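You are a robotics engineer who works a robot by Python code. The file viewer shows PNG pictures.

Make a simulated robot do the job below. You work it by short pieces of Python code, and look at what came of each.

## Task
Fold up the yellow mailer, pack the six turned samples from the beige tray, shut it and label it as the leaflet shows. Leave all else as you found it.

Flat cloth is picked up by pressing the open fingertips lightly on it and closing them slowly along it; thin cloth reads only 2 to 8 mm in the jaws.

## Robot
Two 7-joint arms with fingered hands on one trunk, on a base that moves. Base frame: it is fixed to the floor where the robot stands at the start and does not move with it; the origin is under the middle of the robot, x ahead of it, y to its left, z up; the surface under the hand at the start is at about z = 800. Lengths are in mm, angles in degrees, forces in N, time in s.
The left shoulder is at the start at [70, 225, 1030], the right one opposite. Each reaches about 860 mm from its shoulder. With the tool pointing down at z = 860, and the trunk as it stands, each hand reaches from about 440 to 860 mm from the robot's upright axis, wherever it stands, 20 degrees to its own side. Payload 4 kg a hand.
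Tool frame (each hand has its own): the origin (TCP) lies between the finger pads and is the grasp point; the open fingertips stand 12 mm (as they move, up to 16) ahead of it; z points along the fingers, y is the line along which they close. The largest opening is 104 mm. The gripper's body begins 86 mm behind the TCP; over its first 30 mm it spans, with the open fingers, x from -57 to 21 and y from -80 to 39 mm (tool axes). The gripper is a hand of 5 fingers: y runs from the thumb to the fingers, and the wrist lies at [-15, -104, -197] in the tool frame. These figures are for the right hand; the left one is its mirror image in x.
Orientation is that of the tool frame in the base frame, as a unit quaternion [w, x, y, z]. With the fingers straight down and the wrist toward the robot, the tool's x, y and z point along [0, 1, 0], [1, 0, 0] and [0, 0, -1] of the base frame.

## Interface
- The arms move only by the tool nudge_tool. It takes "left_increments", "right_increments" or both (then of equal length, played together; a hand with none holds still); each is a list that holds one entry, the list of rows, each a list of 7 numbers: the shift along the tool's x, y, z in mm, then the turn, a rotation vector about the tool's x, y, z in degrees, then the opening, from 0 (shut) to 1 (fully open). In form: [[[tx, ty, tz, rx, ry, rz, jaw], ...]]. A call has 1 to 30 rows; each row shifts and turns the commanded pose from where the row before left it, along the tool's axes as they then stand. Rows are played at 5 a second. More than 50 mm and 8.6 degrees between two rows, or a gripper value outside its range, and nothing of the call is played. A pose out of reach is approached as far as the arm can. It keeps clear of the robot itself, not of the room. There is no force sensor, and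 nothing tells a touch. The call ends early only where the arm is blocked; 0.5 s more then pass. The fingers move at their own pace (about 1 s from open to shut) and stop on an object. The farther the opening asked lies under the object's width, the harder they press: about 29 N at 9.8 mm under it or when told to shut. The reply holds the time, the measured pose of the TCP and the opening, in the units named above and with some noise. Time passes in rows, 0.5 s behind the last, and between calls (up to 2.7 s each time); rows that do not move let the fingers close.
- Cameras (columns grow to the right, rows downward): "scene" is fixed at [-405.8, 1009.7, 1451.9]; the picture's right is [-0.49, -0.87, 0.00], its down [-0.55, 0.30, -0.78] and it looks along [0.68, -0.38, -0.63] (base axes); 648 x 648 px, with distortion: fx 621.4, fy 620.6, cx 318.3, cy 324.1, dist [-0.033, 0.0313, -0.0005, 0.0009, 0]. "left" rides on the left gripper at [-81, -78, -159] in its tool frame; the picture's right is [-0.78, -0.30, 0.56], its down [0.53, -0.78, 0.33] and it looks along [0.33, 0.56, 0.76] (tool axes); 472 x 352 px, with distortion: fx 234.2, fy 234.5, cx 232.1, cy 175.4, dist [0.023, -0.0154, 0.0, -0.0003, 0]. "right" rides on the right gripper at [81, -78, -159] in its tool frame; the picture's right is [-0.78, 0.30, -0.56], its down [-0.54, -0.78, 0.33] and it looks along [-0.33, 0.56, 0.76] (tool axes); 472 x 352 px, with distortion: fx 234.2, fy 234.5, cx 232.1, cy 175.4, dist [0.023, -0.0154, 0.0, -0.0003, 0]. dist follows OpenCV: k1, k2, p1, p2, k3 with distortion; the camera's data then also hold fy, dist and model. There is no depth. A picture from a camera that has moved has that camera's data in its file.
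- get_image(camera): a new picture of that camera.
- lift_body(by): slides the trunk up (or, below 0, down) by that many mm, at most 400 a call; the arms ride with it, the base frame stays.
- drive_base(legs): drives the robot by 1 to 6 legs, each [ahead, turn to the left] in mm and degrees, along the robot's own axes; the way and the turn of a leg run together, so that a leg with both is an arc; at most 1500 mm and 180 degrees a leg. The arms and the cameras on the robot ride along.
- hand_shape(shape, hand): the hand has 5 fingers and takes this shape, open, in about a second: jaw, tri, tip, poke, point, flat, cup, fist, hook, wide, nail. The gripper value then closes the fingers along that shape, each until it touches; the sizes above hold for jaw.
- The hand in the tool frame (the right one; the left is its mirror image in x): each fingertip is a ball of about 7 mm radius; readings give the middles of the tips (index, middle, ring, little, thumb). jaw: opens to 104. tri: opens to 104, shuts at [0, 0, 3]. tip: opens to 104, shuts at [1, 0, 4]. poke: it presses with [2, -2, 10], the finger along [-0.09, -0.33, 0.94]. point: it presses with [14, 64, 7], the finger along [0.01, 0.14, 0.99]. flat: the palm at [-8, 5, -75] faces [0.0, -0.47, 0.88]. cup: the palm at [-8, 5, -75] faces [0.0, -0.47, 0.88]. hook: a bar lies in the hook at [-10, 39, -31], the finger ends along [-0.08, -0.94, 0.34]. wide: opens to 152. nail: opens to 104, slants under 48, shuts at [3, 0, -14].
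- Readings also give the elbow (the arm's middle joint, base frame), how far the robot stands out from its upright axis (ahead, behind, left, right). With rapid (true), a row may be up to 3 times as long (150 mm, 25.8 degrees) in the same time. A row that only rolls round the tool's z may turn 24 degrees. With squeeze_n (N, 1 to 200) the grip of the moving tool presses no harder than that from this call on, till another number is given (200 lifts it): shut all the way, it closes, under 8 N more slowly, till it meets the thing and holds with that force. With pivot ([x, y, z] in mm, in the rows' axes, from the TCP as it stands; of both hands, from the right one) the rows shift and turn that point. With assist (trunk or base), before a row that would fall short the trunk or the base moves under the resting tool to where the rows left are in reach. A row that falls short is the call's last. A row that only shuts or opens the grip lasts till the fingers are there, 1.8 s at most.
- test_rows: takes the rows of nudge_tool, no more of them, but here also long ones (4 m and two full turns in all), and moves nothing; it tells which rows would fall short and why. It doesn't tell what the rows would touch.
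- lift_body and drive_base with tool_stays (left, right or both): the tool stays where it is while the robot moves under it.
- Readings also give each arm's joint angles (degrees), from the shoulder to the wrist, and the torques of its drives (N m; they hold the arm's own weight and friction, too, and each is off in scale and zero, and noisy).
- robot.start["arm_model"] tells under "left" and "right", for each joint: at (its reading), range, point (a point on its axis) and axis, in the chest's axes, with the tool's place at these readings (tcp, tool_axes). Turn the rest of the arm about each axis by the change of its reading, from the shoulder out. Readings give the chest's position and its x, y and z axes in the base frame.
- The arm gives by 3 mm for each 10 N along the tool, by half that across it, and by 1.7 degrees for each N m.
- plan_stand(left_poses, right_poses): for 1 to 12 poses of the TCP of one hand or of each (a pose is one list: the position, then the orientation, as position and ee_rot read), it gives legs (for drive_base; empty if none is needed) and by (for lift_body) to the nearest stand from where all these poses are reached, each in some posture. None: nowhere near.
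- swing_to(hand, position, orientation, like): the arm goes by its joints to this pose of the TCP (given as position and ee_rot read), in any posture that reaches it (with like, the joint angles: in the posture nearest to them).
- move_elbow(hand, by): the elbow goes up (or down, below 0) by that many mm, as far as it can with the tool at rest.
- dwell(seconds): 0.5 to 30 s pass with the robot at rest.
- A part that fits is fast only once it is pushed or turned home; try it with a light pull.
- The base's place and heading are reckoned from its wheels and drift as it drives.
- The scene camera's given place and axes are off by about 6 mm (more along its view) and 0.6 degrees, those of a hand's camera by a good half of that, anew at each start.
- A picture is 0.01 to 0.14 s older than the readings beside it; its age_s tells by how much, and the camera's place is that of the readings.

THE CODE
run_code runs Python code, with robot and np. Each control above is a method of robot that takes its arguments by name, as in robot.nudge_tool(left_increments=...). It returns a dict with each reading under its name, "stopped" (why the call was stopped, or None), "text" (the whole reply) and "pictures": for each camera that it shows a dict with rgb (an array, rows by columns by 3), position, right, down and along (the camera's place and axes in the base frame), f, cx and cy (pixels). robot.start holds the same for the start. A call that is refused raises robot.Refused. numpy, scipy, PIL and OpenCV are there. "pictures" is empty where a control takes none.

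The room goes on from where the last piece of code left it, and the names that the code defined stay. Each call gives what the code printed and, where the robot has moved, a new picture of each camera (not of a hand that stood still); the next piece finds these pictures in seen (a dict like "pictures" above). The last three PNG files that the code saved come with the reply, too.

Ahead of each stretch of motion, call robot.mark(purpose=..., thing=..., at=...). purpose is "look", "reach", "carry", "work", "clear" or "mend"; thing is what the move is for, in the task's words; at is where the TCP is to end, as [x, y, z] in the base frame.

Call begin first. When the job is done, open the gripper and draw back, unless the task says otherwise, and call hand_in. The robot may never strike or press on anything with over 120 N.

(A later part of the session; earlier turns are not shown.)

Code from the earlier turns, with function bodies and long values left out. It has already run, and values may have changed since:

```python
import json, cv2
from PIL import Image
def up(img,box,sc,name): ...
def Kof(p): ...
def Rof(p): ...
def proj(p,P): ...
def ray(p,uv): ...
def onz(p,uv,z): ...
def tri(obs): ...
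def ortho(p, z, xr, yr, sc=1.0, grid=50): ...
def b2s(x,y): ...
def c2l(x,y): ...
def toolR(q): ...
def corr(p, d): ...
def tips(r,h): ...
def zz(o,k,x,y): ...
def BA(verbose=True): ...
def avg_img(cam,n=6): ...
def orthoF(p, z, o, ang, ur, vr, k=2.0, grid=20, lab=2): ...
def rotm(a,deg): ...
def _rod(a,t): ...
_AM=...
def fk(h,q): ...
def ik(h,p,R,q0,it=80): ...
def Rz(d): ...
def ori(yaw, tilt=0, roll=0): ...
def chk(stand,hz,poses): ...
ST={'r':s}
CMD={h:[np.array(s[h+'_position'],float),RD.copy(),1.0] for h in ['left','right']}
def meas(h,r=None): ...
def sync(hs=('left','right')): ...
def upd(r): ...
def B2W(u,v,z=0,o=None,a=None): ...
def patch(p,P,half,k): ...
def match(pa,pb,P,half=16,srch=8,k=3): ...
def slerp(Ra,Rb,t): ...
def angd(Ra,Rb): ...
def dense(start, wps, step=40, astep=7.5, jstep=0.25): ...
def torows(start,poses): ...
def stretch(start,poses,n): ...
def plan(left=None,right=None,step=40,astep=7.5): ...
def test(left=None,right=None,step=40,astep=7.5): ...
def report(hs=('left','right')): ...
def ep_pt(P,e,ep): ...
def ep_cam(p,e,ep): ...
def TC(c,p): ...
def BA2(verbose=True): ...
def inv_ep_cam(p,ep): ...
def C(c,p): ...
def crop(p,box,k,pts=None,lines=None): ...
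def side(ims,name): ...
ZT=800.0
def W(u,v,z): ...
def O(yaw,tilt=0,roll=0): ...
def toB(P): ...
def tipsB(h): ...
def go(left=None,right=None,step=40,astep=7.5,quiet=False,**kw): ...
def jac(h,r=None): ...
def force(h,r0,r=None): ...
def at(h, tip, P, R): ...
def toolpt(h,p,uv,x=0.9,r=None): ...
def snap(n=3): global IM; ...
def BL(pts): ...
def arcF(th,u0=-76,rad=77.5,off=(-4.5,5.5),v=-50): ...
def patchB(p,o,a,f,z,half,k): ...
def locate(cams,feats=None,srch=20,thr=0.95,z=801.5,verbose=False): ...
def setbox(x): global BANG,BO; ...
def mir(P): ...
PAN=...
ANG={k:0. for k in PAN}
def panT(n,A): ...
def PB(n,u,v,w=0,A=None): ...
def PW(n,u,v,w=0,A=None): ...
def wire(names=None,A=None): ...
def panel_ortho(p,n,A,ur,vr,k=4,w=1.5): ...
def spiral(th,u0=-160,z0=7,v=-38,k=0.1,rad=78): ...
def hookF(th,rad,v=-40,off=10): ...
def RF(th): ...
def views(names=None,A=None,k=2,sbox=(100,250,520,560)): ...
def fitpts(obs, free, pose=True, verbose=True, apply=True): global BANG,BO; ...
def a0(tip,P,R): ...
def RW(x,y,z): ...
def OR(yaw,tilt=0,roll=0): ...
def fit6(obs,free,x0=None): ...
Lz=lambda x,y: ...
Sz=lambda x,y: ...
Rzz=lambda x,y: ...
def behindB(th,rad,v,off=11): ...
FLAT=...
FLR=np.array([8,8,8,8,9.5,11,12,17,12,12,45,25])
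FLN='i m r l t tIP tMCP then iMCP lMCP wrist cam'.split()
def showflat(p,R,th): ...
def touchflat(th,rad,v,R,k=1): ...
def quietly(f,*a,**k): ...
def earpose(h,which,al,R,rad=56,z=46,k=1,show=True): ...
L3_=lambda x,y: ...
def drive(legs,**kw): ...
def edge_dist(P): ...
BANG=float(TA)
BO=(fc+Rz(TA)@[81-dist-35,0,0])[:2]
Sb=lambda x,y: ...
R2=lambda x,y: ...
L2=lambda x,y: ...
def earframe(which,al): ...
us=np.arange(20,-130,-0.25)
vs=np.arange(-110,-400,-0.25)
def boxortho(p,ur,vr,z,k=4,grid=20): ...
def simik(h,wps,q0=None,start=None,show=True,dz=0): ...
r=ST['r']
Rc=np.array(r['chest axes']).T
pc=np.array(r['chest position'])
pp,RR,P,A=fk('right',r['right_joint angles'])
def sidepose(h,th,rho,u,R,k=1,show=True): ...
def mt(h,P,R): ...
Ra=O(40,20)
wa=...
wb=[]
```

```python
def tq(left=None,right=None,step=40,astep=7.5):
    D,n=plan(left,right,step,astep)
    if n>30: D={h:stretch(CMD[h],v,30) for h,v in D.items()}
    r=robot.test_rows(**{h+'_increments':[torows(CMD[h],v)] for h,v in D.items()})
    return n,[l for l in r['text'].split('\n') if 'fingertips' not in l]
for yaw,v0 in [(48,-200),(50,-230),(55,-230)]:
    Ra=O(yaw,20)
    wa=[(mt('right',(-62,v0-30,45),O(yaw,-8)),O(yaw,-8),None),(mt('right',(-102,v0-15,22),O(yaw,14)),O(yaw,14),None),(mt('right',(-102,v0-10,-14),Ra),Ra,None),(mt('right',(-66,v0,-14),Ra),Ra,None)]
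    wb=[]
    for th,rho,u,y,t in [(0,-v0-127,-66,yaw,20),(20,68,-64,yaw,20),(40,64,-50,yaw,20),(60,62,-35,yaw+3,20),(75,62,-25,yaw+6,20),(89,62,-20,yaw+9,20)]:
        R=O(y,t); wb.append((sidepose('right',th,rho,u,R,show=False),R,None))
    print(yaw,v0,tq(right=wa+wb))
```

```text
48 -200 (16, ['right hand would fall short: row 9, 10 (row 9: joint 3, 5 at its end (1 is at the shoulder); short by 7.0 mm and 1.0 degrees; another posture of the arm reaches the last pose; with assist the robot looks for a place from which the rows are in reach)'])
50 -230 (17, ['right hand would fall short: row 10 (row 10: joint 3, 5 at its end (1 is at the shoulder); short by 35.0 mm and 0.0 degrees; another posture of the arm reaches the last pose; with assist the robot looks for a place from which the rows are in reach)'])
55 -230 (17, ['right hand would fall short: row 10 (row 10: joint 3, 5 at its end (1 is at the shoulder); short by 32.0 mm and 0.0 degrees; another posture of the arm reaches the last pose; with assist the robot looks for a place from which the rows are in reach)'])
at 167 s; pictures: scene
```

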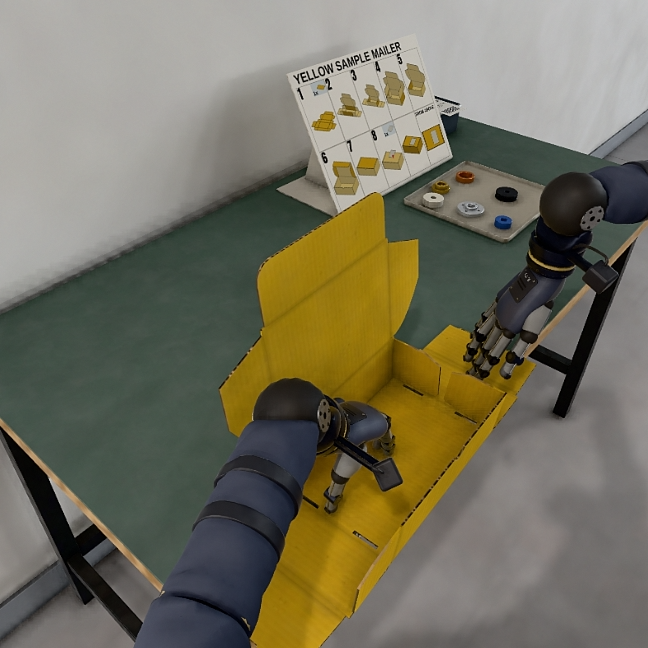

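```python
def rollpose(h,th,ph,rad,zt,u=-5,lean=35,gap=0,tilt=None,d=None,show=False):
    # fingers on inner panel's outer face, thumb on the outer wall (or free if tilt,d given)
    S='R' if h=='right' else 'L'; sv=-1 if h=='right' else 1
    A={'out'+S:th,'sp'+S:ph/2,'in'+S:ph/2}
    I=PB('in'+S,u,sv*(213.5+rad),-9-gap,A)
    if tilt is None:
        T=PB('out'+S,u,sv*(127.5+zt),-9.5,A); y=I-T; d=np.linalg.norm(y); y/=d
    else:
        y=np.array([0,-sv*np.cos(np.radians(tilt)),np.sin(np.radians(tilt))]); T=I-d*y
    z0=np.cross([-sv,0,0],y)*-1
    if z0[2]>0 and abs(y[2])<0.99: z0=-z0
    z=z0*np.cos(np.radians(lean))+np.array([1,0,0])*np.sin(np.radians(lean))
    R=Rz(BANG)@np.c_[np.cross(y,z),y,z]
    tipI=np.array([-sv*0,d/2,3.]); p=at(h,tipI,W(*I),R)
    j=max(0,(d-15)/104)
    if show: print(f'th{th} ph{ph} I',I.round().tolist(),'T',T.round().tolist(),'d',round(d),'tilt',round(np.degrees(np.arcsin(y[2]))),'jaw',round(j,2))
    return (p,R,min(1,j))
def rollpath(h,lean,show=False,th0=48,u=-5):
    k=dict(lean=lean,show=show,u=u)
    return [rollpose(h,th0,0,55,0,gap=18,tilt=60,d=90,**k),rollpose(h,th0+2,15,55,0,tilt=60,d=90,**k),rollpose(h,70,32,55,0,tilt=58,d=90,**k),
        rollpose(h,88,45,55,52,**k),rollpose(h,89,68,55,52,**k),rollpose(h,89,90,55,52,**k),rollpose(h,89,112,54,50,**k),rollpose(h,89,135,52,46,**k),rollpose(h,89,155,50,40,**k),rollpose(h,89,170,48,35,**k),rollpose(h,89,180,47,32,**k)]
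w2=rollpath('right',35,True)
import itertools
def liftpath(h,yaw,tilt,v0,show=False):
    sv=-1 if h=='right' else 1; Y=lambda y: -sv*y
    Ra=O(Y(yaw),tilt)
    wa=[(mt(h,(-62,sv*(v0+30),45),O(Y(yaw),-8)),O(Y(yaw),-8),None),(mt(h,(-102,sv*(v0+15),22),O(Y(yaw),tilt-6)),O(Y(yaw),tilt-6),None),(mt(h,(-102,sv*(v0+10),-14),Ra),Ra,None),(mt(h,(-66,sv*v0,-14),Ra),Ra,None)]
    wb=[]
    for th,rho,u,y,t in [(0,v0-127,-66,yaw,tilt),(20,68,-64,yaw,tilt),(40,64,-50,yaw,tilt),(60,62,-35,yaw+3,tilt),(75,62,-25,yaw+6,tilt),(89,62,-20,yaw+9,tilt)]:
        R=O(Y(y),t); wb.append((sidepose(h,th,rho,u,R,show=show),R,None))
    return wa,wb
for yaw,tilt in itertools.product((25,35,45,55),(12,20,28)):
    wa,wb=liftpath('right',yaw,tilt,200)
    n,t=tq(right=wa+wb); print(yaw,tilt,n,t[0][:130])
```

```text
th48 ph0 I [-5.0, -242.0, 88.0] T [-5.0, -287.0, 10.0] d 90 tilt 60 jaw 0.72
th50 ph15 I [-5.0, -213.0, 113.0] T [-5.0, -258.0, 36.0] d 90 tilt 60 jaw 0.72
th70 ph32 I [-5.0, -152.0, 138.0] T [-5.0, -200.0, 62.0] d 90 tilt 58 jaw 0.72
th88 ph45 I [-5.0, -97.0, 133.0] T [-5.0, -139.0, 53.0] d 91 tilt 62 jaw 0.73
th89 ph68 I [-5.0, -78.0, 116.0] T [-5.0, -138.0, 53.0] d 87 tilt 46 jaw 0.69
th89 ph90 I [-5.0, -69.0, 95.0] T [-5.0, -138.0, 53.0] d 81 tilt 32 jaw 0.63
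th89 ph112 I [-5.0, -70.0, 73.0] T [-5.0, -138.0, 51.0] d 72 tilt 18 jaw 0.55
th89 ph135 I [-5.0, -79.0, 53.0] T [-5.0, -138.0, 47.0] d 59 tilt 6 jaw 0.43
th89 ph155 I [-5.0, -92.0, 41.0] T [-5.0, -138.0, 41.0] d 46 tilt 0 jaw 0.29
th89 ph170 I [-5.0, -104.0, 35.0] T [-5.0, -138.0, 36.0] d 34 tilt -1 jaw 0.18
th89 ph180 I [-5.0, -112.0, 33.0] T [-5.0, -138.0, 33.0] d 25 tilt 1 jaw 0.1
25 12 16 right hand would fall short: row 5, 6, 7 (row 5: joint 4 at its end (1 is at the shoulder); short by 9.0 mm and 3.0 degrees; anoth
25 20 17 right hand would fall short: row 5, 6, 7, 8 (row 5: joint 4 at its end (1 is at the shoulder); short by 9.0 mm and 3.0 degrees; an
25 28 18 right hand would fall short: row 5, 6, 7, 8, 9 (row 5: joint 4 at its end (1 is at the shoulder); short by 9.0 mm and 3.0 degrees;
35 12 15 every row is in reach
35 20 16 right hand would fall short: row 9 (row 9: joint 3 at its end (1 is at the shoulder); short by 22.0 mm and 3.0 degrees; another po
35 28 17 every row is in reach
45 12 15 every row is in reach
45 20 16 right hand would fall short: row 9, 10 (row 9: joint 3, 5 at its end (1 is at the shoulder); short by 10.0 mm and 1.0 degrees; ano
45 28 17 right hand would fall short: row 9, 10, 11 (row 9: joint 3, 5 at its end (1 is at the shoulder); short by 16.0 mm and 2.0 degrees;
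55 12 15 every row is in reach
55 20 16 right hand would fall short: row 9, 10 (row 9: joint 3, 5 at its end (1 is at the shoulder); short by 4.0 mm and 0.0 degrees; anot
55 28 17 right hand would fall short: row 9, 10, 11 (row 9: joint 3, 5 at its end (1 is at the shoulder); short by 11.0 mm and 1.0 degrees;
at 167 s; pictures: scene
```

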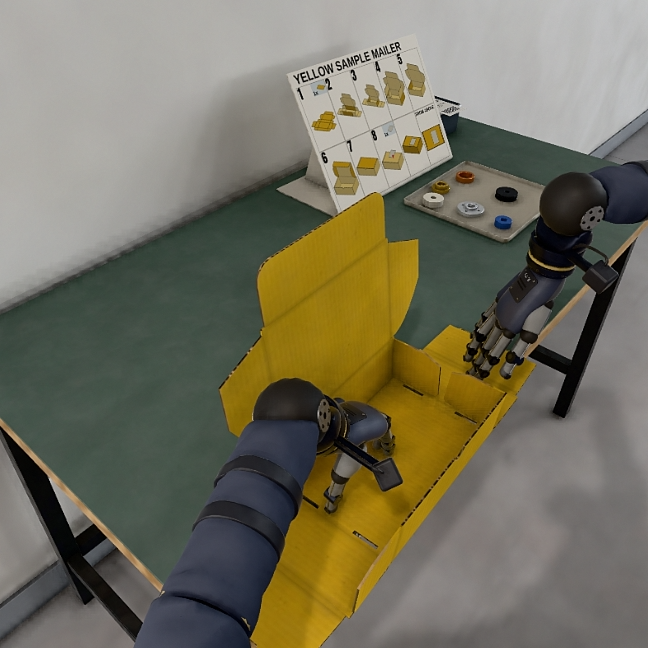

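```python
wa,wb=liftpath('right',45,12,200,show=True)
Ra=O(45,12)
wa[2]=(mt('right',(-102,-210,-17),Ra),Ra,None); wa[3]=(mt('right',(-65,-200,-17),Ra),Ra,None)
for w in wa: print(toB(w[0]+FLAT@w[1].T).round().astype(int).tolist()[:5])
n,t=tq(right=wa+wb); print(t)
if 'every row' in t[0]:
    robot.mark(purpose='reach',thing='right end wall of the mailer',at=wa[-1][0].round().tolist())
    go(right=wa)
    print(tipsB('right').round(1))
    snap(2)
    side([crop(IM['scene'],(380,280,600,500),3,lines=wire()),crop(IM['right'],(0,0,472,352),1.9,lines=wire())],'a.png')
```

```text
0 by l r 131.0 i(-89,-192,-11) m(-66,-200,-13) r(-58,-225,-14) l(-61,-259,-8) t(-146,-199,5) then(-190,-275,29) lMCP(-119,-307,19) cam(-277,-282,88)
20 by i r 61.0 i(-87,-188,13) m(-64,-196,11) r(-56,-221,10) l(-59,-255,16) t(-144,-195,29) then(-188,-271,53) lMCP(-117,-303,43) cam(-275,-278,112)
40 by i r 59.0 i(-73,-179,32) m(-50,-187,30) r(-42,-212,28) l(-45,-246,35) t(-130,-186,47) then(-174,-262,72) lMCP(-103,-294,62) cam(-261,-269,131)
60 by i r 60.0 i(-58,-166,49) m(-35,-173,47) r(-26,-197,45) l(-27,-231,52) t(-115,-176,64) then(-155,-255,88) lMCP(-83,-282,79) cam(-242,-266,148)
75 by i r 63.0 i(-49,-153,60) m(-25,-159,57) r(-15,-183,56) l(-14,-217,62) t(-105,-166,75) then(-140,-247,99) lMCP(-67,-271,90) cam(-226,-263,159)
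89 by i r 64.0 i(-44,-138,66) m(-20,-143,63) r(-9,-166,62) l(-6,-200,68) t(-99,-154,81) then(-130,-237,105) lMCP(-56,-257,96) cam(-216,-257,165)
[[-84, -220, 51], [-62, -230, 45], [-54, -254, 48], [-54, -285, 63], [-135, -222, 81]]
[[-125, -206, 26], [-102, -215, 22], [-94, -239, 22], [-97, -273, 31], [-180, -212, 45]]
[[-125, -201, -15], [-102, -210, -17], [-94, -234, -18], [-97, -268, -12], [-182, -209, 1]]
[[-88, -191, -15], [-65, -200, -17], [-57, -224, -18], [-60, -258, -12], [-145, -199, 1]]
['every row is in reach']
right box [-139.1 -262.8  -54.8] err [ 2.4 -0.9  0.2] [-0.2 -0.  -0. ] w 0.1 q [63, 91, -110, 126, 91, -6, -35] tq [4.68, 6.02, 7.53, 3.24, 0.22, 1.0, -0.14]
[[ -84.4 -191.2  -10.2]
 [ -62.2 -201.4  -18.9]
 [ -54.1 -223.1  -13. ]
 [ -53.4 -254.2   -4.5]
 [-137.5 -201.8    2.1]]
at 173 s; pictures: scene, right, a.png
```

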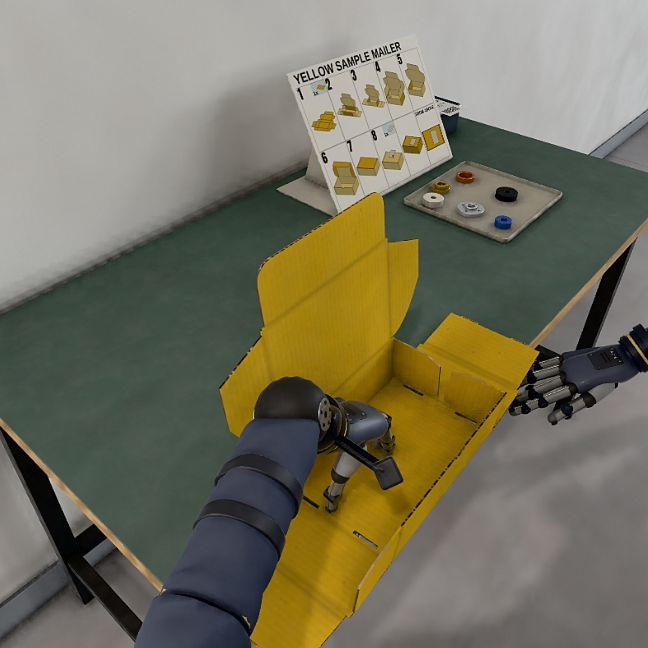

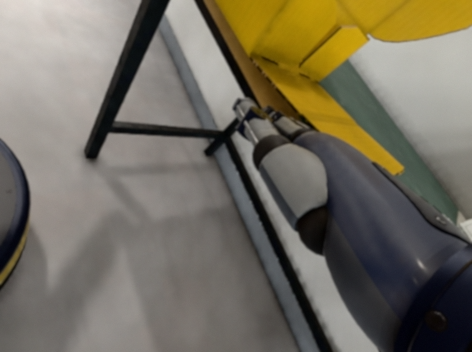

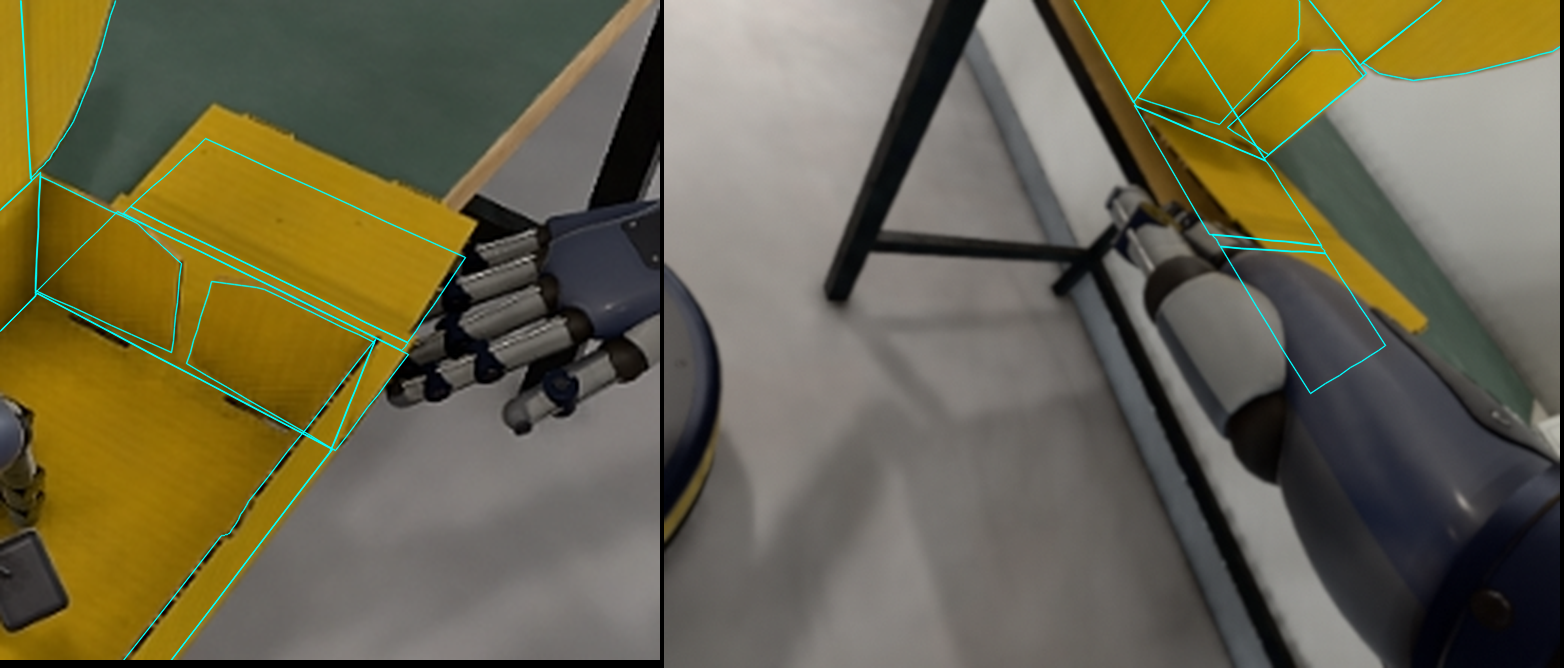

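```python
robot.mark(purpose='work',thing='right end wall of the mailer',at=wb[-1][0].round().tolist())
go(right=wb[1:],step=20)
print(tipsB('right').round(1))
snap(2)
A={'outR':88}
side([crop(IM['scene'],(340,220,600,500),2.6,lines=wire(A=A)),crop(IM['right'],(0,0,472,352),1.9,lines=wire(A=A))],'a.png')
side([crop(IM['left'],(0,0,472,352),1.9,lines=wire(A=A))],'b.png')
```

```text
right box [ -84.7 -218.6   25.8] err [ 1.3 -2.3  0.5] [ 0.2  0.  -0.4] w 96.0 q [71, 85, -97, 128, 96, -25, -30] tq [5.96, 1.2, 8.49, 4.54, 0.7, 1.25, -0.23]
[[ -40.4 -140.8   73.6]
 [ -17.8 -146.6   62.1]
 [  -6.3 -166.3   65.9]
 [  -0.2 -196.8   78.7]
 [ -92.2 -158.5   83.1]]
at 180 s; pictures: scene, right, a.png, b.png
```

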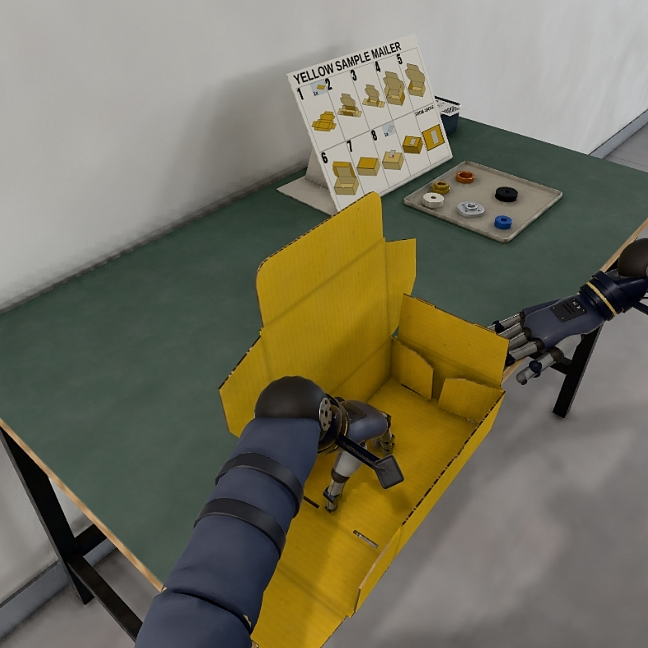

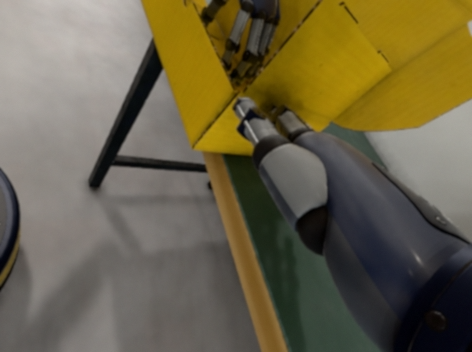

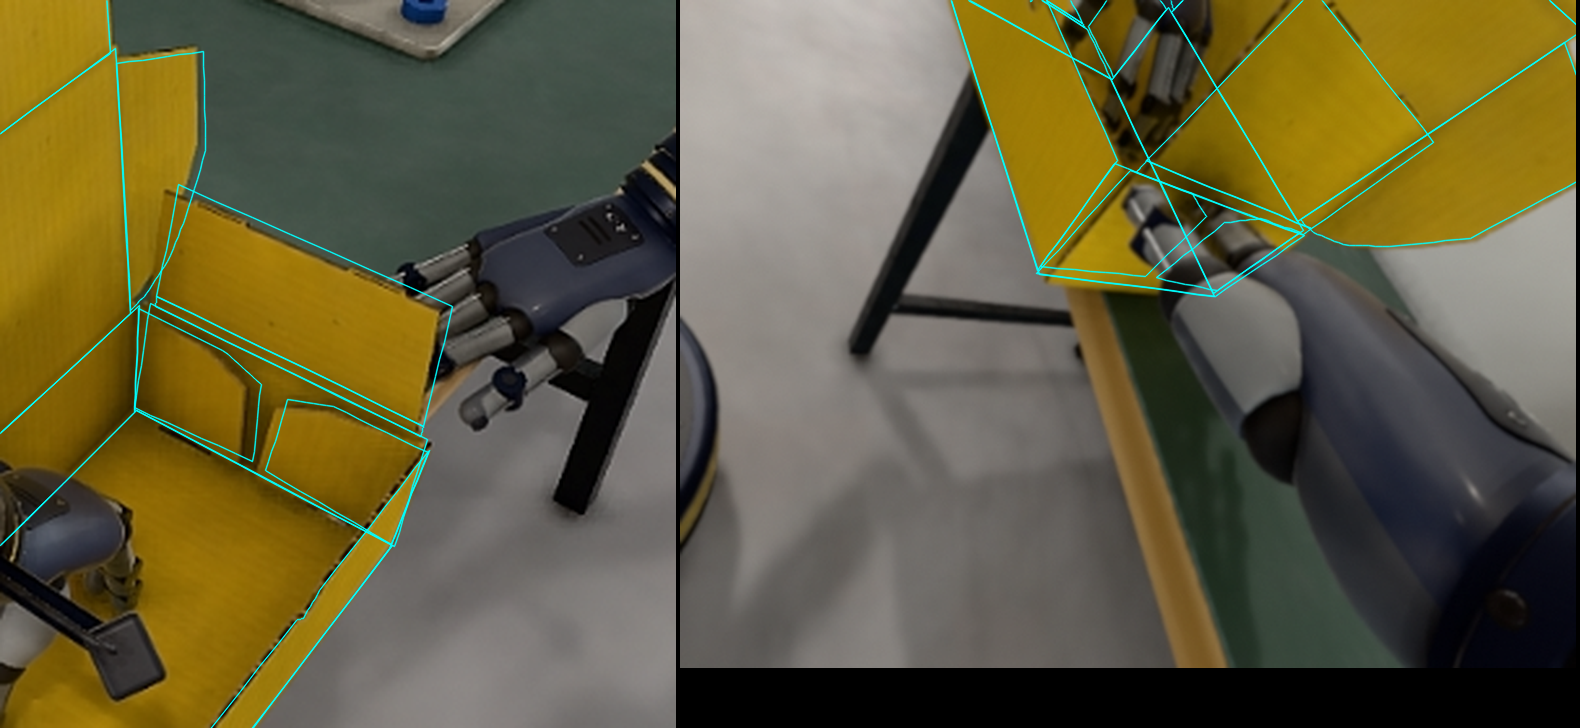

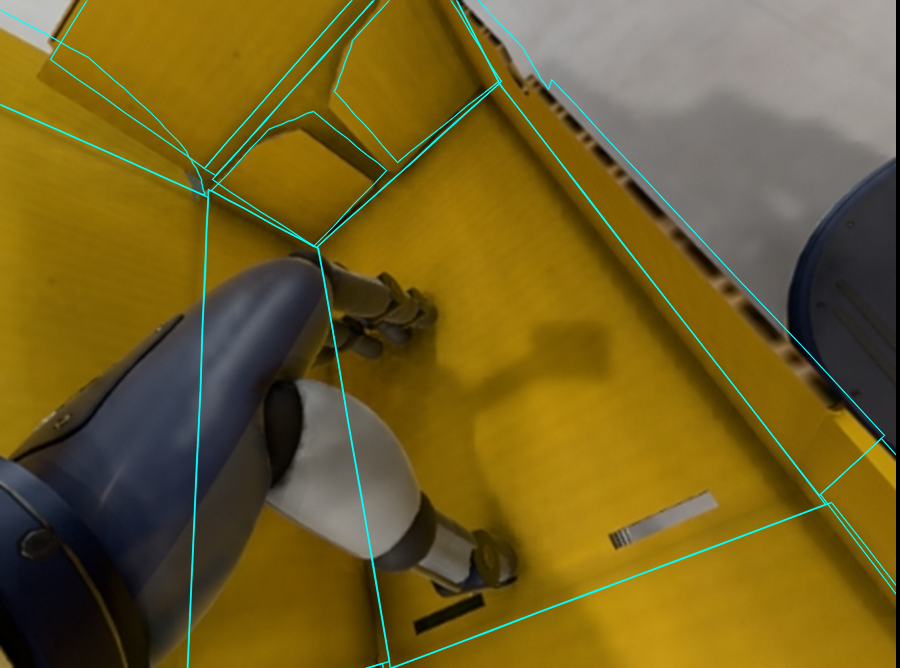

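```python
Image.fromarray(zz((0,0),1,0,0) if False else crop(IM['scene'],(380,280,530,440),7)).save('a.png')
def rollpath(h,lean,show=False,th0=48,u=-5):
    k=dict(lean=lean,show=show,u=u)
    return [rollpose(h,th0,0,66,0,gap=8,tilt=52,d=86,**k),rollpose(h,th0+8,20,58,0,tilt=55,d=88,**k),rollpose(h,72,34,55,0,tilt=58,d=90,**k),
        rollpose(h,88,46,55,53,**k),rollpose(h,89,68,55,53,**k),rollpose(h,89,90,55,52,**k),rollpose(h,89,112,54,50,**k),rollpose(h,89,135,52,46,**k),rollpose(h,89,155,50,40,**k),rollpose(h,89,170,48,35,**k),rollpose(h,89,180,47,32,**k)]
for lean in (15,25,35,45):
    w2=rollpath('right',lean,show=(lean==35))
    Rm=slerp(CMD['right'][1],w2[0][1],0.3)
    back=[(mt('right',(-25,-215,68),O(58,14)),O(58,14),None),(mt('right',(-20,-275,90),Rm),Rm,None),(w2[0][0]+Rz(BANG)@[0,-55,8],w2[0][1],None)]
    print(lean,tq(right=back+w2))
    if lean==35:
        for w in back: print(toB(w[0]+FLAT@w[1].T).round().astype(int).tolist())
        simik('right',back+w2)
```

```text
15 (29, ['every row is in reach'])
25 (29, ['every row is in reach'])
th48 ph0 I [-5.0, -242.0, 103.0] T [-5.0, -295.0, 35.0] d 86 tilt 52 jaw 0.68
th56 ph20 I [-5.0, -197.0, 127.0] T [-5.0, -248.0, 55.0] d 88 tilt 55 jaw 0.7
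th72 ph34 I [-5.0, -146.0, 138.0] T [-5.0, -193.0, 62.0] d 90 tilt 58 jaw 0.72
th88 ph46 I [-5.0, -96.0, 132.0] T [-5.0, -139.0, 54.0] d 90 tilt 61 jaw 0.72
th89 ph68 I [-5.0, -78.0, 116.0] T [-5.0, -138.0, 54.0] d 86 tilt 46 jaw 0.68
th89 ph90 I [-5.0, -69.0, 95.0] T [-5.0, -138.0, 53.0] d 81 tilt 32 jaw 0.63
th89 ph112 I [-5.0, -70.0, 73.0] T [-5.0, -138.0, 51.0] d 72 tilt 18 jaw 0.55
th89 ph135 I [-5.0, -79.0, 53.0] T [-5.0, -138.0, 47.0] d 59 tilt 6 jaw 0.43
th89 ph155 I [-5.0, -92.0, 41.0] T [-5.0, -138.0, 41.0] d 46 tilt 0 jaw 0.29
th89 ph170 I [-5.0, -104.0, 35.0] T [-5.0, -138.0, 36.0] d 34 tilt -1 jaw 0.18
th89 ph180 I [-5.0, -112.0, 33.0] T [-5.0, -138.0, 33.0] d 25 tilt 1 jaw 0.1
35 (29, ['every row is in reach'])
[[-49, -212, 70], [-25, -215, 68], [-12, -237, 66], [-7, -271, 72], [-104, -232, 84], [-111, -258, 90], [-120, -288, 98], [-129, -317, 105], [-94, -287, 92], [-53, -331, 96], [-151, -425, 193], [-214, -345, 162]]
[[-44, -272, 88], [-20, -275, 90], [-6, -297, 88], [-2, -331, 90], [-100, -294, 89], [-108, -320, 90], [-118, -350, 93], [-128, -380, 94], [-91, -349, 92], [-51, -394, 98], [-163, -498, 163], [-221, -415, 131]]
[[-29, -275, 159], [-8, -277, 172], [10, -295, 171], [21, -327, 166], [-72, -301, 126], [-73, -327, 116], [-75, -357, 105], [-76, -386, 94], [-52, -353, 119], [-9, -393, 131], [-107, -523, 101], [-164, -439, 68]]
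tcp [-85.0, -291.0, 27.0] e 0.0 q [60, 91, -85, 117, 130, -34, -70] elb [-421.0, -522.0, 313.0] wr [-151.0, -426.0, 193.0] sw 368
tcp [-70.0, -345.0, 29.0] e 5.6 q [62, 93, -93, 105, 163, -40, -110] elb [-432.0, -522.0, 317.0] wr [-163.0, -499.0, 163.0] sw 421
tcp [-7.0, -325.0, 78.0] e 0.0 q [1, 43, 11, 86, 135, -79, -105] elb [-401.0, -423.0, 83.0] wr [-108.0, -524.0, 101.0] sw 497
tcp [-7.0, -270.0, 70.0] e 0.0 q [2, 29, 19, 94, 119, -82, -97] elb [-391.0, -357.0, 33.0] wr [-108.0, -469.0, 93.0] sw 466
tcp [-7.0, -225.0, 92.0] e 0.0 q [2, 23, 18, 102, 115, -78, -91] elb [-390.0, -327.0, 18.0] wr [-108.0, -424.0, 104.0] sw 435
tcp [-7.0, -171.0, 102.0] e 0.0 q [0, 17, 14, 108, 112, -73, -88] elb [-393.0, -297.0, 6.0] wr [-108.0, -371.0, 103.0] sw 410
tcp [-7.0, -120.0, 94.0] e 0.0 q [-2, 13, 9, 110, 109, -68, -90] elb [-401.0, -268.0, -2.0] wr [-108.0, -319.0, 84.0] sw 401
tcp [-7.0, -110.0, 86.0] e 0.0 q [0, 21, 2, 117, 98, -63, -84] elb [-395.0, -313.0, 12.0] wr [-108.0, -305.0, 130.0] sw 371
tcp [-7.0, -105.0, 76.0] e 0.0 q [4, 30, -6, 122, 86, -60, -75] elb [-379.0, -357.0, 34.0] wr [-108.0, -283.0, 166.0] sw 347
tcp [-7.0, -104.0, 64.0] e 0.0 q [11, 37, -16, 125, 73, -60, -66] elb [-354.0, -390.0, 60.0] wr [-108.0, -256.0, 194.0] sw 330
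tcp [-7.0, -109.0, 52.0] e 0.0 q [18, 40, -25, 127, 63, -65, -59] elb [-328.0, -405.0, 79.0] wr [-108.0, -231.0, 211.0] sw 320
tcp [-7.0, -115.0, 43.0] e 0.0 q [22, 42, -30, 128, 58, -67, -56] elb [-316.0, -414.0, 92.0] wr [-108.0, -219.0, 214.0] sw 317
tcp [-7.0, -121.0, 38.0] e 0.0 q [22, 45, -32, 128, 59, -64, -55] elb [-317.0, -424.0, 101.0] wr [-108.0, -223.0, 210.0] sw 319
tcp [-7.0, -125.0, 36.0] e 0.0 q [22, 47, -33, 127, 61, -60, -56] elb [-324.0, -434.0, 109.0] wr [-108.0, -232.0, 204.0] sw 322
45 (30, ['every row is in reach'])
at 184 s; pictures: scene, a.png
```

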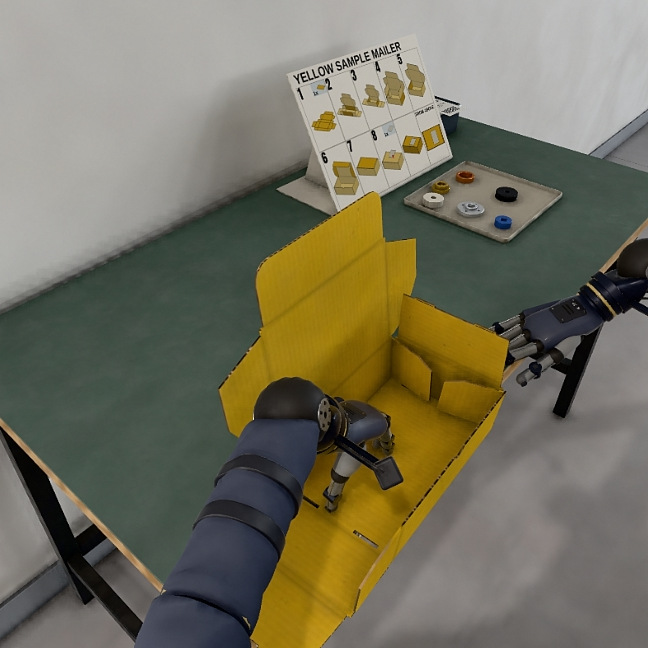

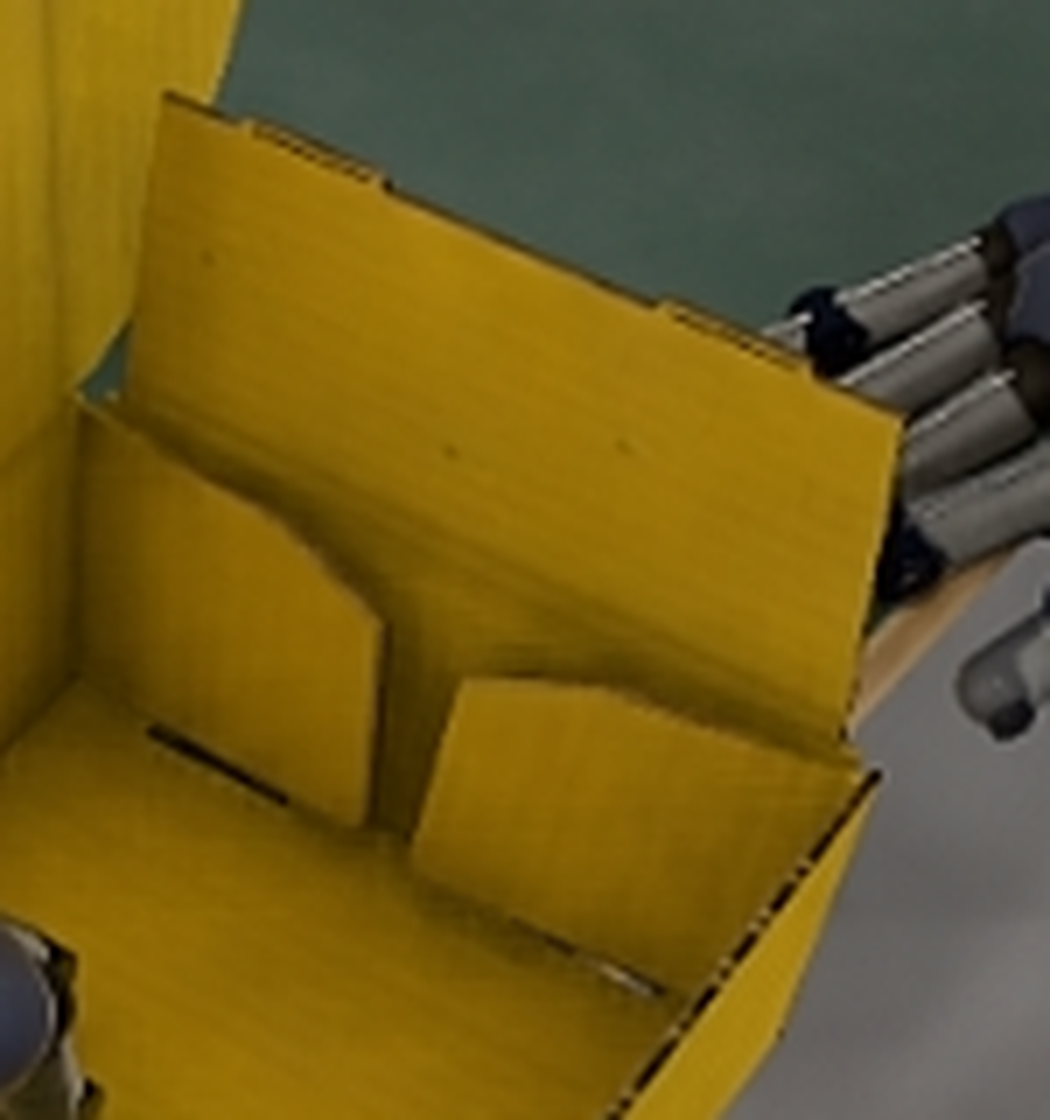

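```python
w2=rollpath('right',35)
Rm=slerp(CMD['right'][1],w2[0][1],0.3)
back=[(mt('right',(-25,-215,68),O(58,14)),O(58,14),None),(mt('right',(-20,-272,90),Rm),Rm,None),(w2[0][0]+Rz(BANG)@[0,-50,6],w2[0][1],None)]
robot.mark(purpose='reach',thing='inner panel of the right end wall',at=back[-1][0].round().tolist())
go(right=back)
r=upd(robot.hand_shape(shape='jaw',hand='right')); CMD['right'][2]=1.0
report(); print(tipsB('right').round(1))
snap(3)
A={'outR':48}
side([crop(IM['scene'],(340,220,648,500),2.6,lines=wire(A=A)),crop(IM['right'],(0,0,472,352),1.9,lines=wire(A=A))],'a.png')
```

```text
right box [  -4.6 -320.4   78.5] err [ 2.1 -0.1  2.3] [-0.  -0.3 -0. ] w 96.0 q [3, 37, 17, 86, 128, -83, -102] tq [6.65, 10.88, 6.43, 5.48, 1.23, 0.2, -0.1]
left box [15.1 54.5 13.5] err [ 3.1 -2.5 12.5] [-1.5 -0.7 -0.3] w 91.1 q [66, 42, -80, 105, 89, -54, -29] tq [5.55, 1.51, -1.85, 0.16, -0.5, -2.21, 0.04]
right box [  -5.3 -320.7   78.1] err [ 1.4 -0.4  1.9] [-0.2 -0.1 -0. ] w 99.3 q [3, 37, 17, 86, 128, -83, -102] tq [7.44, 10.99, 6.19, 5.21, 1.22, 0.16, -0.18]
[[  -8.3 -280.6  120.4]
 [   6.4 -286.3  127.5]
 [  17.  -295.9  137.3]
 [  17.5 -317.9  150.3]
 [ -11.6 -345.9   30.9]]
at 197 s; pictures: scene, right, a.png
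```

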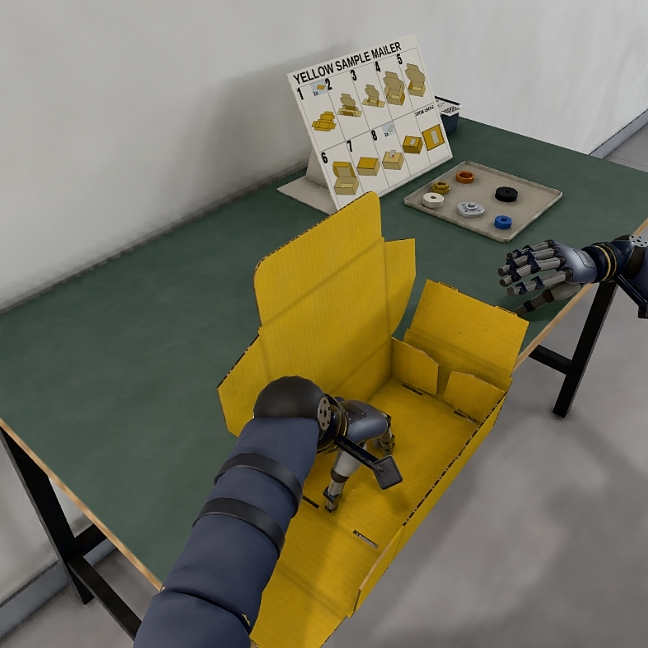

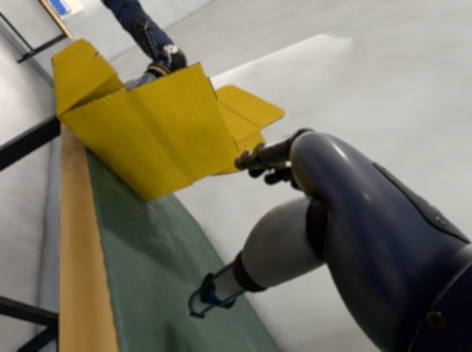

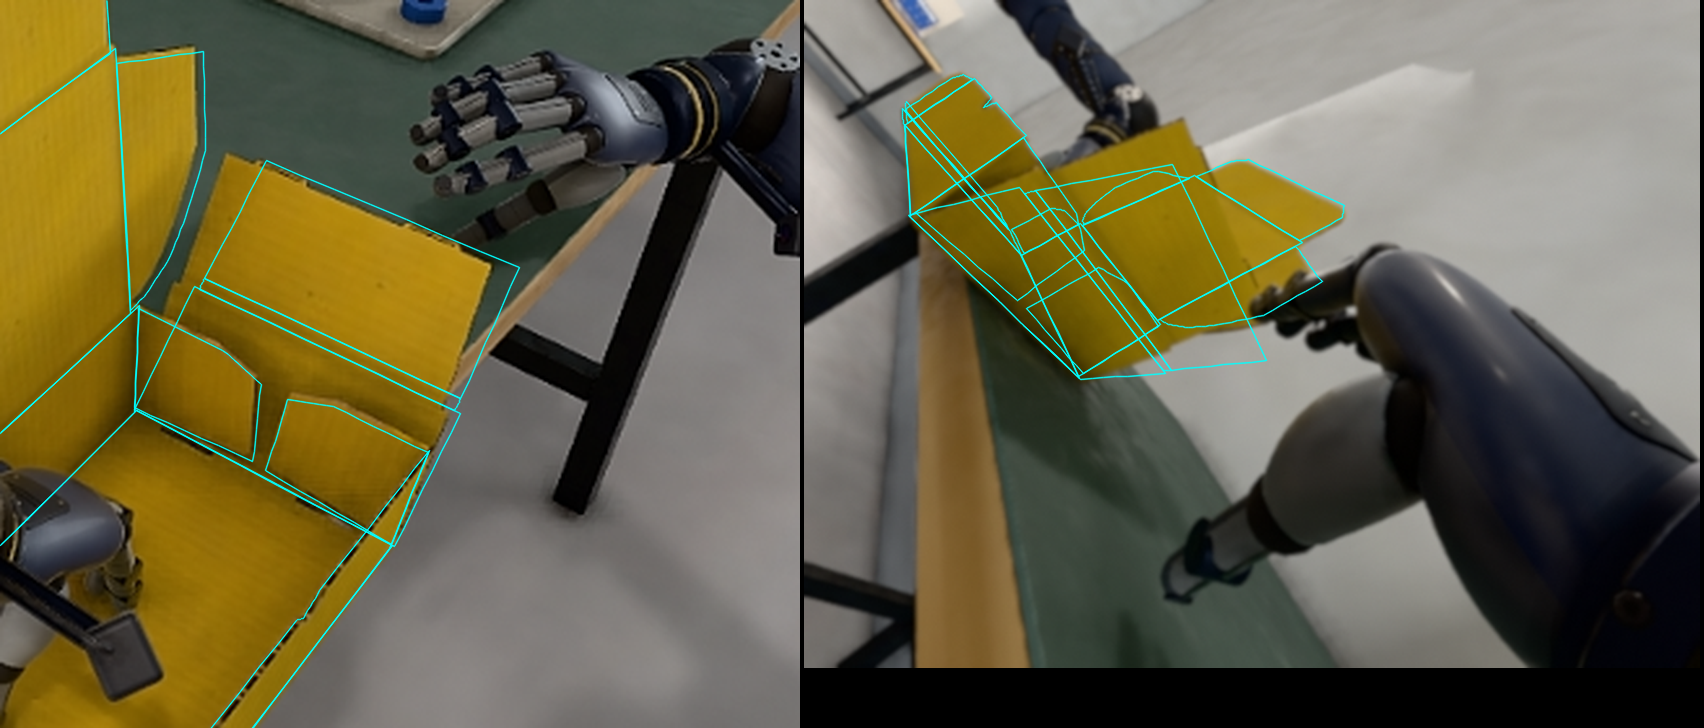

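```python
def slots():
    return [[W(su*a,sv*b,3) for a,b in [(27,118.5),(60,118.5),(60,123.5),(27,123.5),(27,118.5)]] for su in (1,-1) for sv in (1,-1)]
a=boxortho(IM['left'],(-100,100),(60,160),3,k=4,grid=10); b=boxortho(IM['left'],(-100,100),(-160,-60),3,k=4,grid=10)
c=boxortho(IM['scene'],(-100,100),(60,160),3,k=4,grid=10); d=boxortho(IM['scene'],(-100,100),(-160,-60),3,k=4,grid=10)
side([a,b,c,d],'a.png')
side([crop(IM['right'],(40,20,300,220),5,lines=wire(['outR','spR','inR','front'],A={'outR':57,'spR':1,'inR':1}))],'b.png')
```

```text
at 197 s; pictures: a.png, b.png
```

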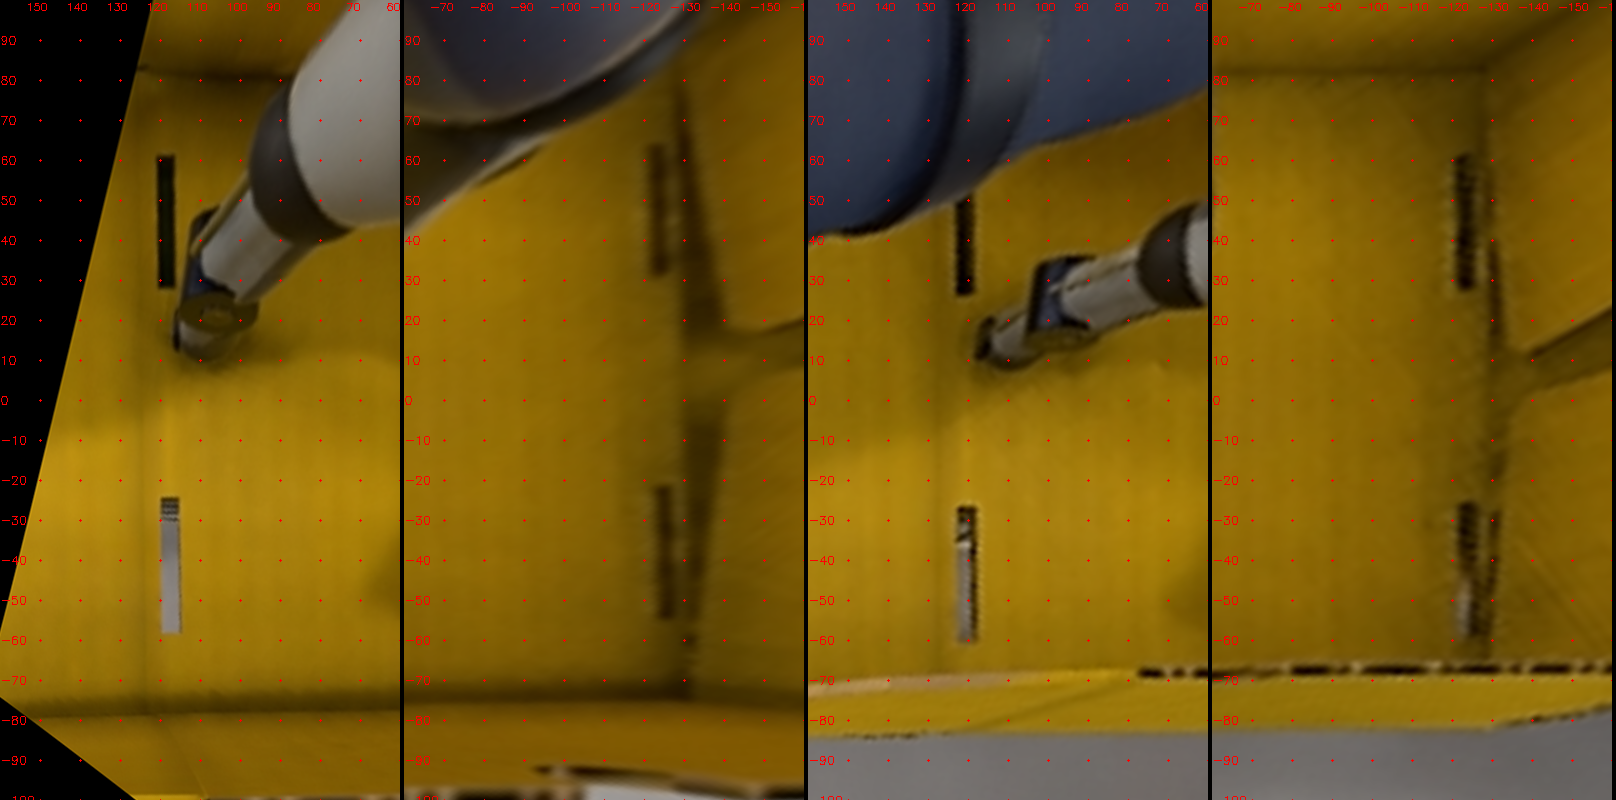

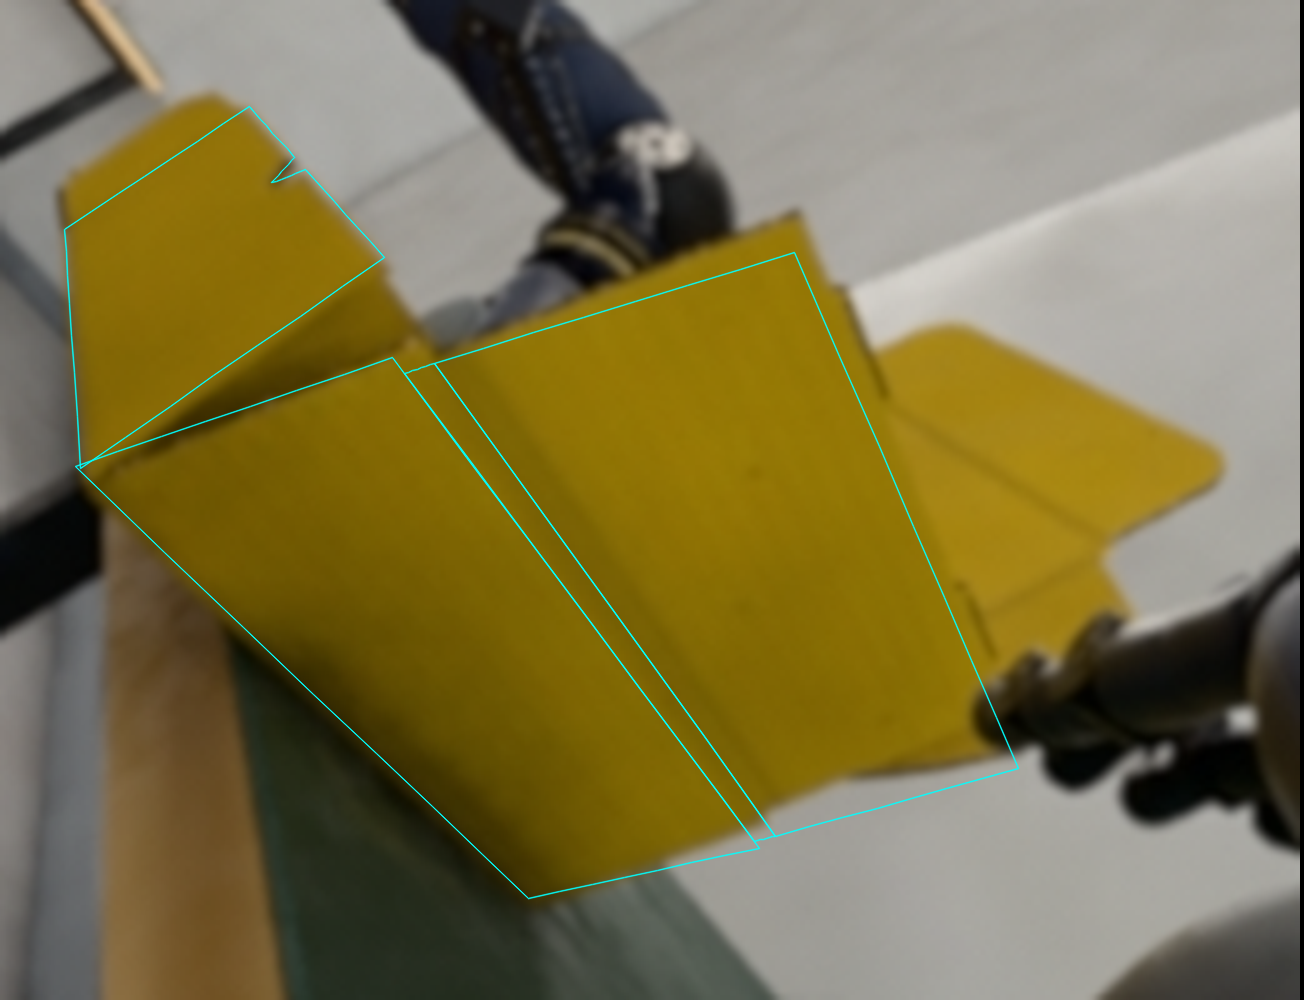

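```python
setbox([3.0,-3.0,0.7]); ANG['front']=89; ANG['back']=87
h='right'; k=dict(lean=35,u=-5,show=True)
w2=[rollpose(h,61,3,56,0,gap=8,tilt=54,d=88,**k),rollpose(h,66,24,55,0,tilt=56,d=89,**k),rollpose(h,78,35,54,0,tilt=58,d=90,**k),
    rollpose(h,88,46,54,53,**k),rollpose(h,89,68,54,53,**k),rollpose(h,89,90,54,52,**k),rollpose(h,89,112,53,50,**k),rollpose(h,89,135,52,46,**k)]
print(tq(right=w2))
robot.mark(purpose='work',thing='inner panel of the right end wall',at=w2[-1][0].round().tolist())
go(right=w2,step=25,astep=6)
print(tipsB('right').round(1))
snap(2)
A={'outR':89,'spR':67,'inR':68}
side([crop(IM['scene'],(340,240,560,460),3.2,lines=wire(A=A)),crop(IM['right'],(0,0,472,352),1.9,lines=wire(A=A))],'a.png')
side([crop(IM['left'],(0,0,330,200),3.5,lines=wire(A=A))],'b.png')
```

```text
box now [ -9.6 683.3] 23.11
th61 ph3 I [-5.0, -209.0, 119.0] T [-5.0, -261.0, 48.0] d 88 tilt 54 jaw 0.7
th66 ph24 I [-5.0, -170.0, 135.0] T [-5.0, -220.0, 61.0] d 89 tilt 56 jaw 0.71
th78 ph35 I [-5.0, -130.0, 138.0] T [-5.0, -178.0, 62.0] d 90 tilt 58 jaw 0.72
th88 ph46 I [-5.0, -97.0, 132.0] T [-5.0, -139.0, 54.0] d 89 tilt 62 jaw 0.71
th89 ph68 I [-5.0, -79.0, 115.0] T [-5.0, -138.0, 54.0] d 85 tilt 46 jaw 0.67
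th89 ph90 I [-5.0, -70.0, 95.0] T [-5.0, -138.0, 53.0] d 80 tilt 32 jaw 0.62
th89 ph112 I [-5.0, -70.0, 73.0] T [-5.0, -138.0, 51.0] d 71 tilt 19 jaw 0.54
th89 ph135 I [-5.0, -79.0, 53.0] T [-5.0, -138.0, 47.0] d 59 tilt 6 jaw 0.43
(17, ['every row is in reach'])
right box [  -6.1 -107.4   54.2] err [0.6 1.1 1.8] [-0.   0.  -0.3] w 42.3 q [17, 38, -22, 126, 64, -66, -61] tq [6.41, 5.93, 5.61, 3.82, 0.5, 0.16, -0.11]
[[  -8.5  -77.5   50.7]
 [   4.6  -79.6   60.3]
 [  16.1  -83.9   72.5]
 [  22.7  -83.9   91.5]
 [  -5.  -133.6   48.9]]
at 208 s; pictures: scene, right, a.png, b.png
```

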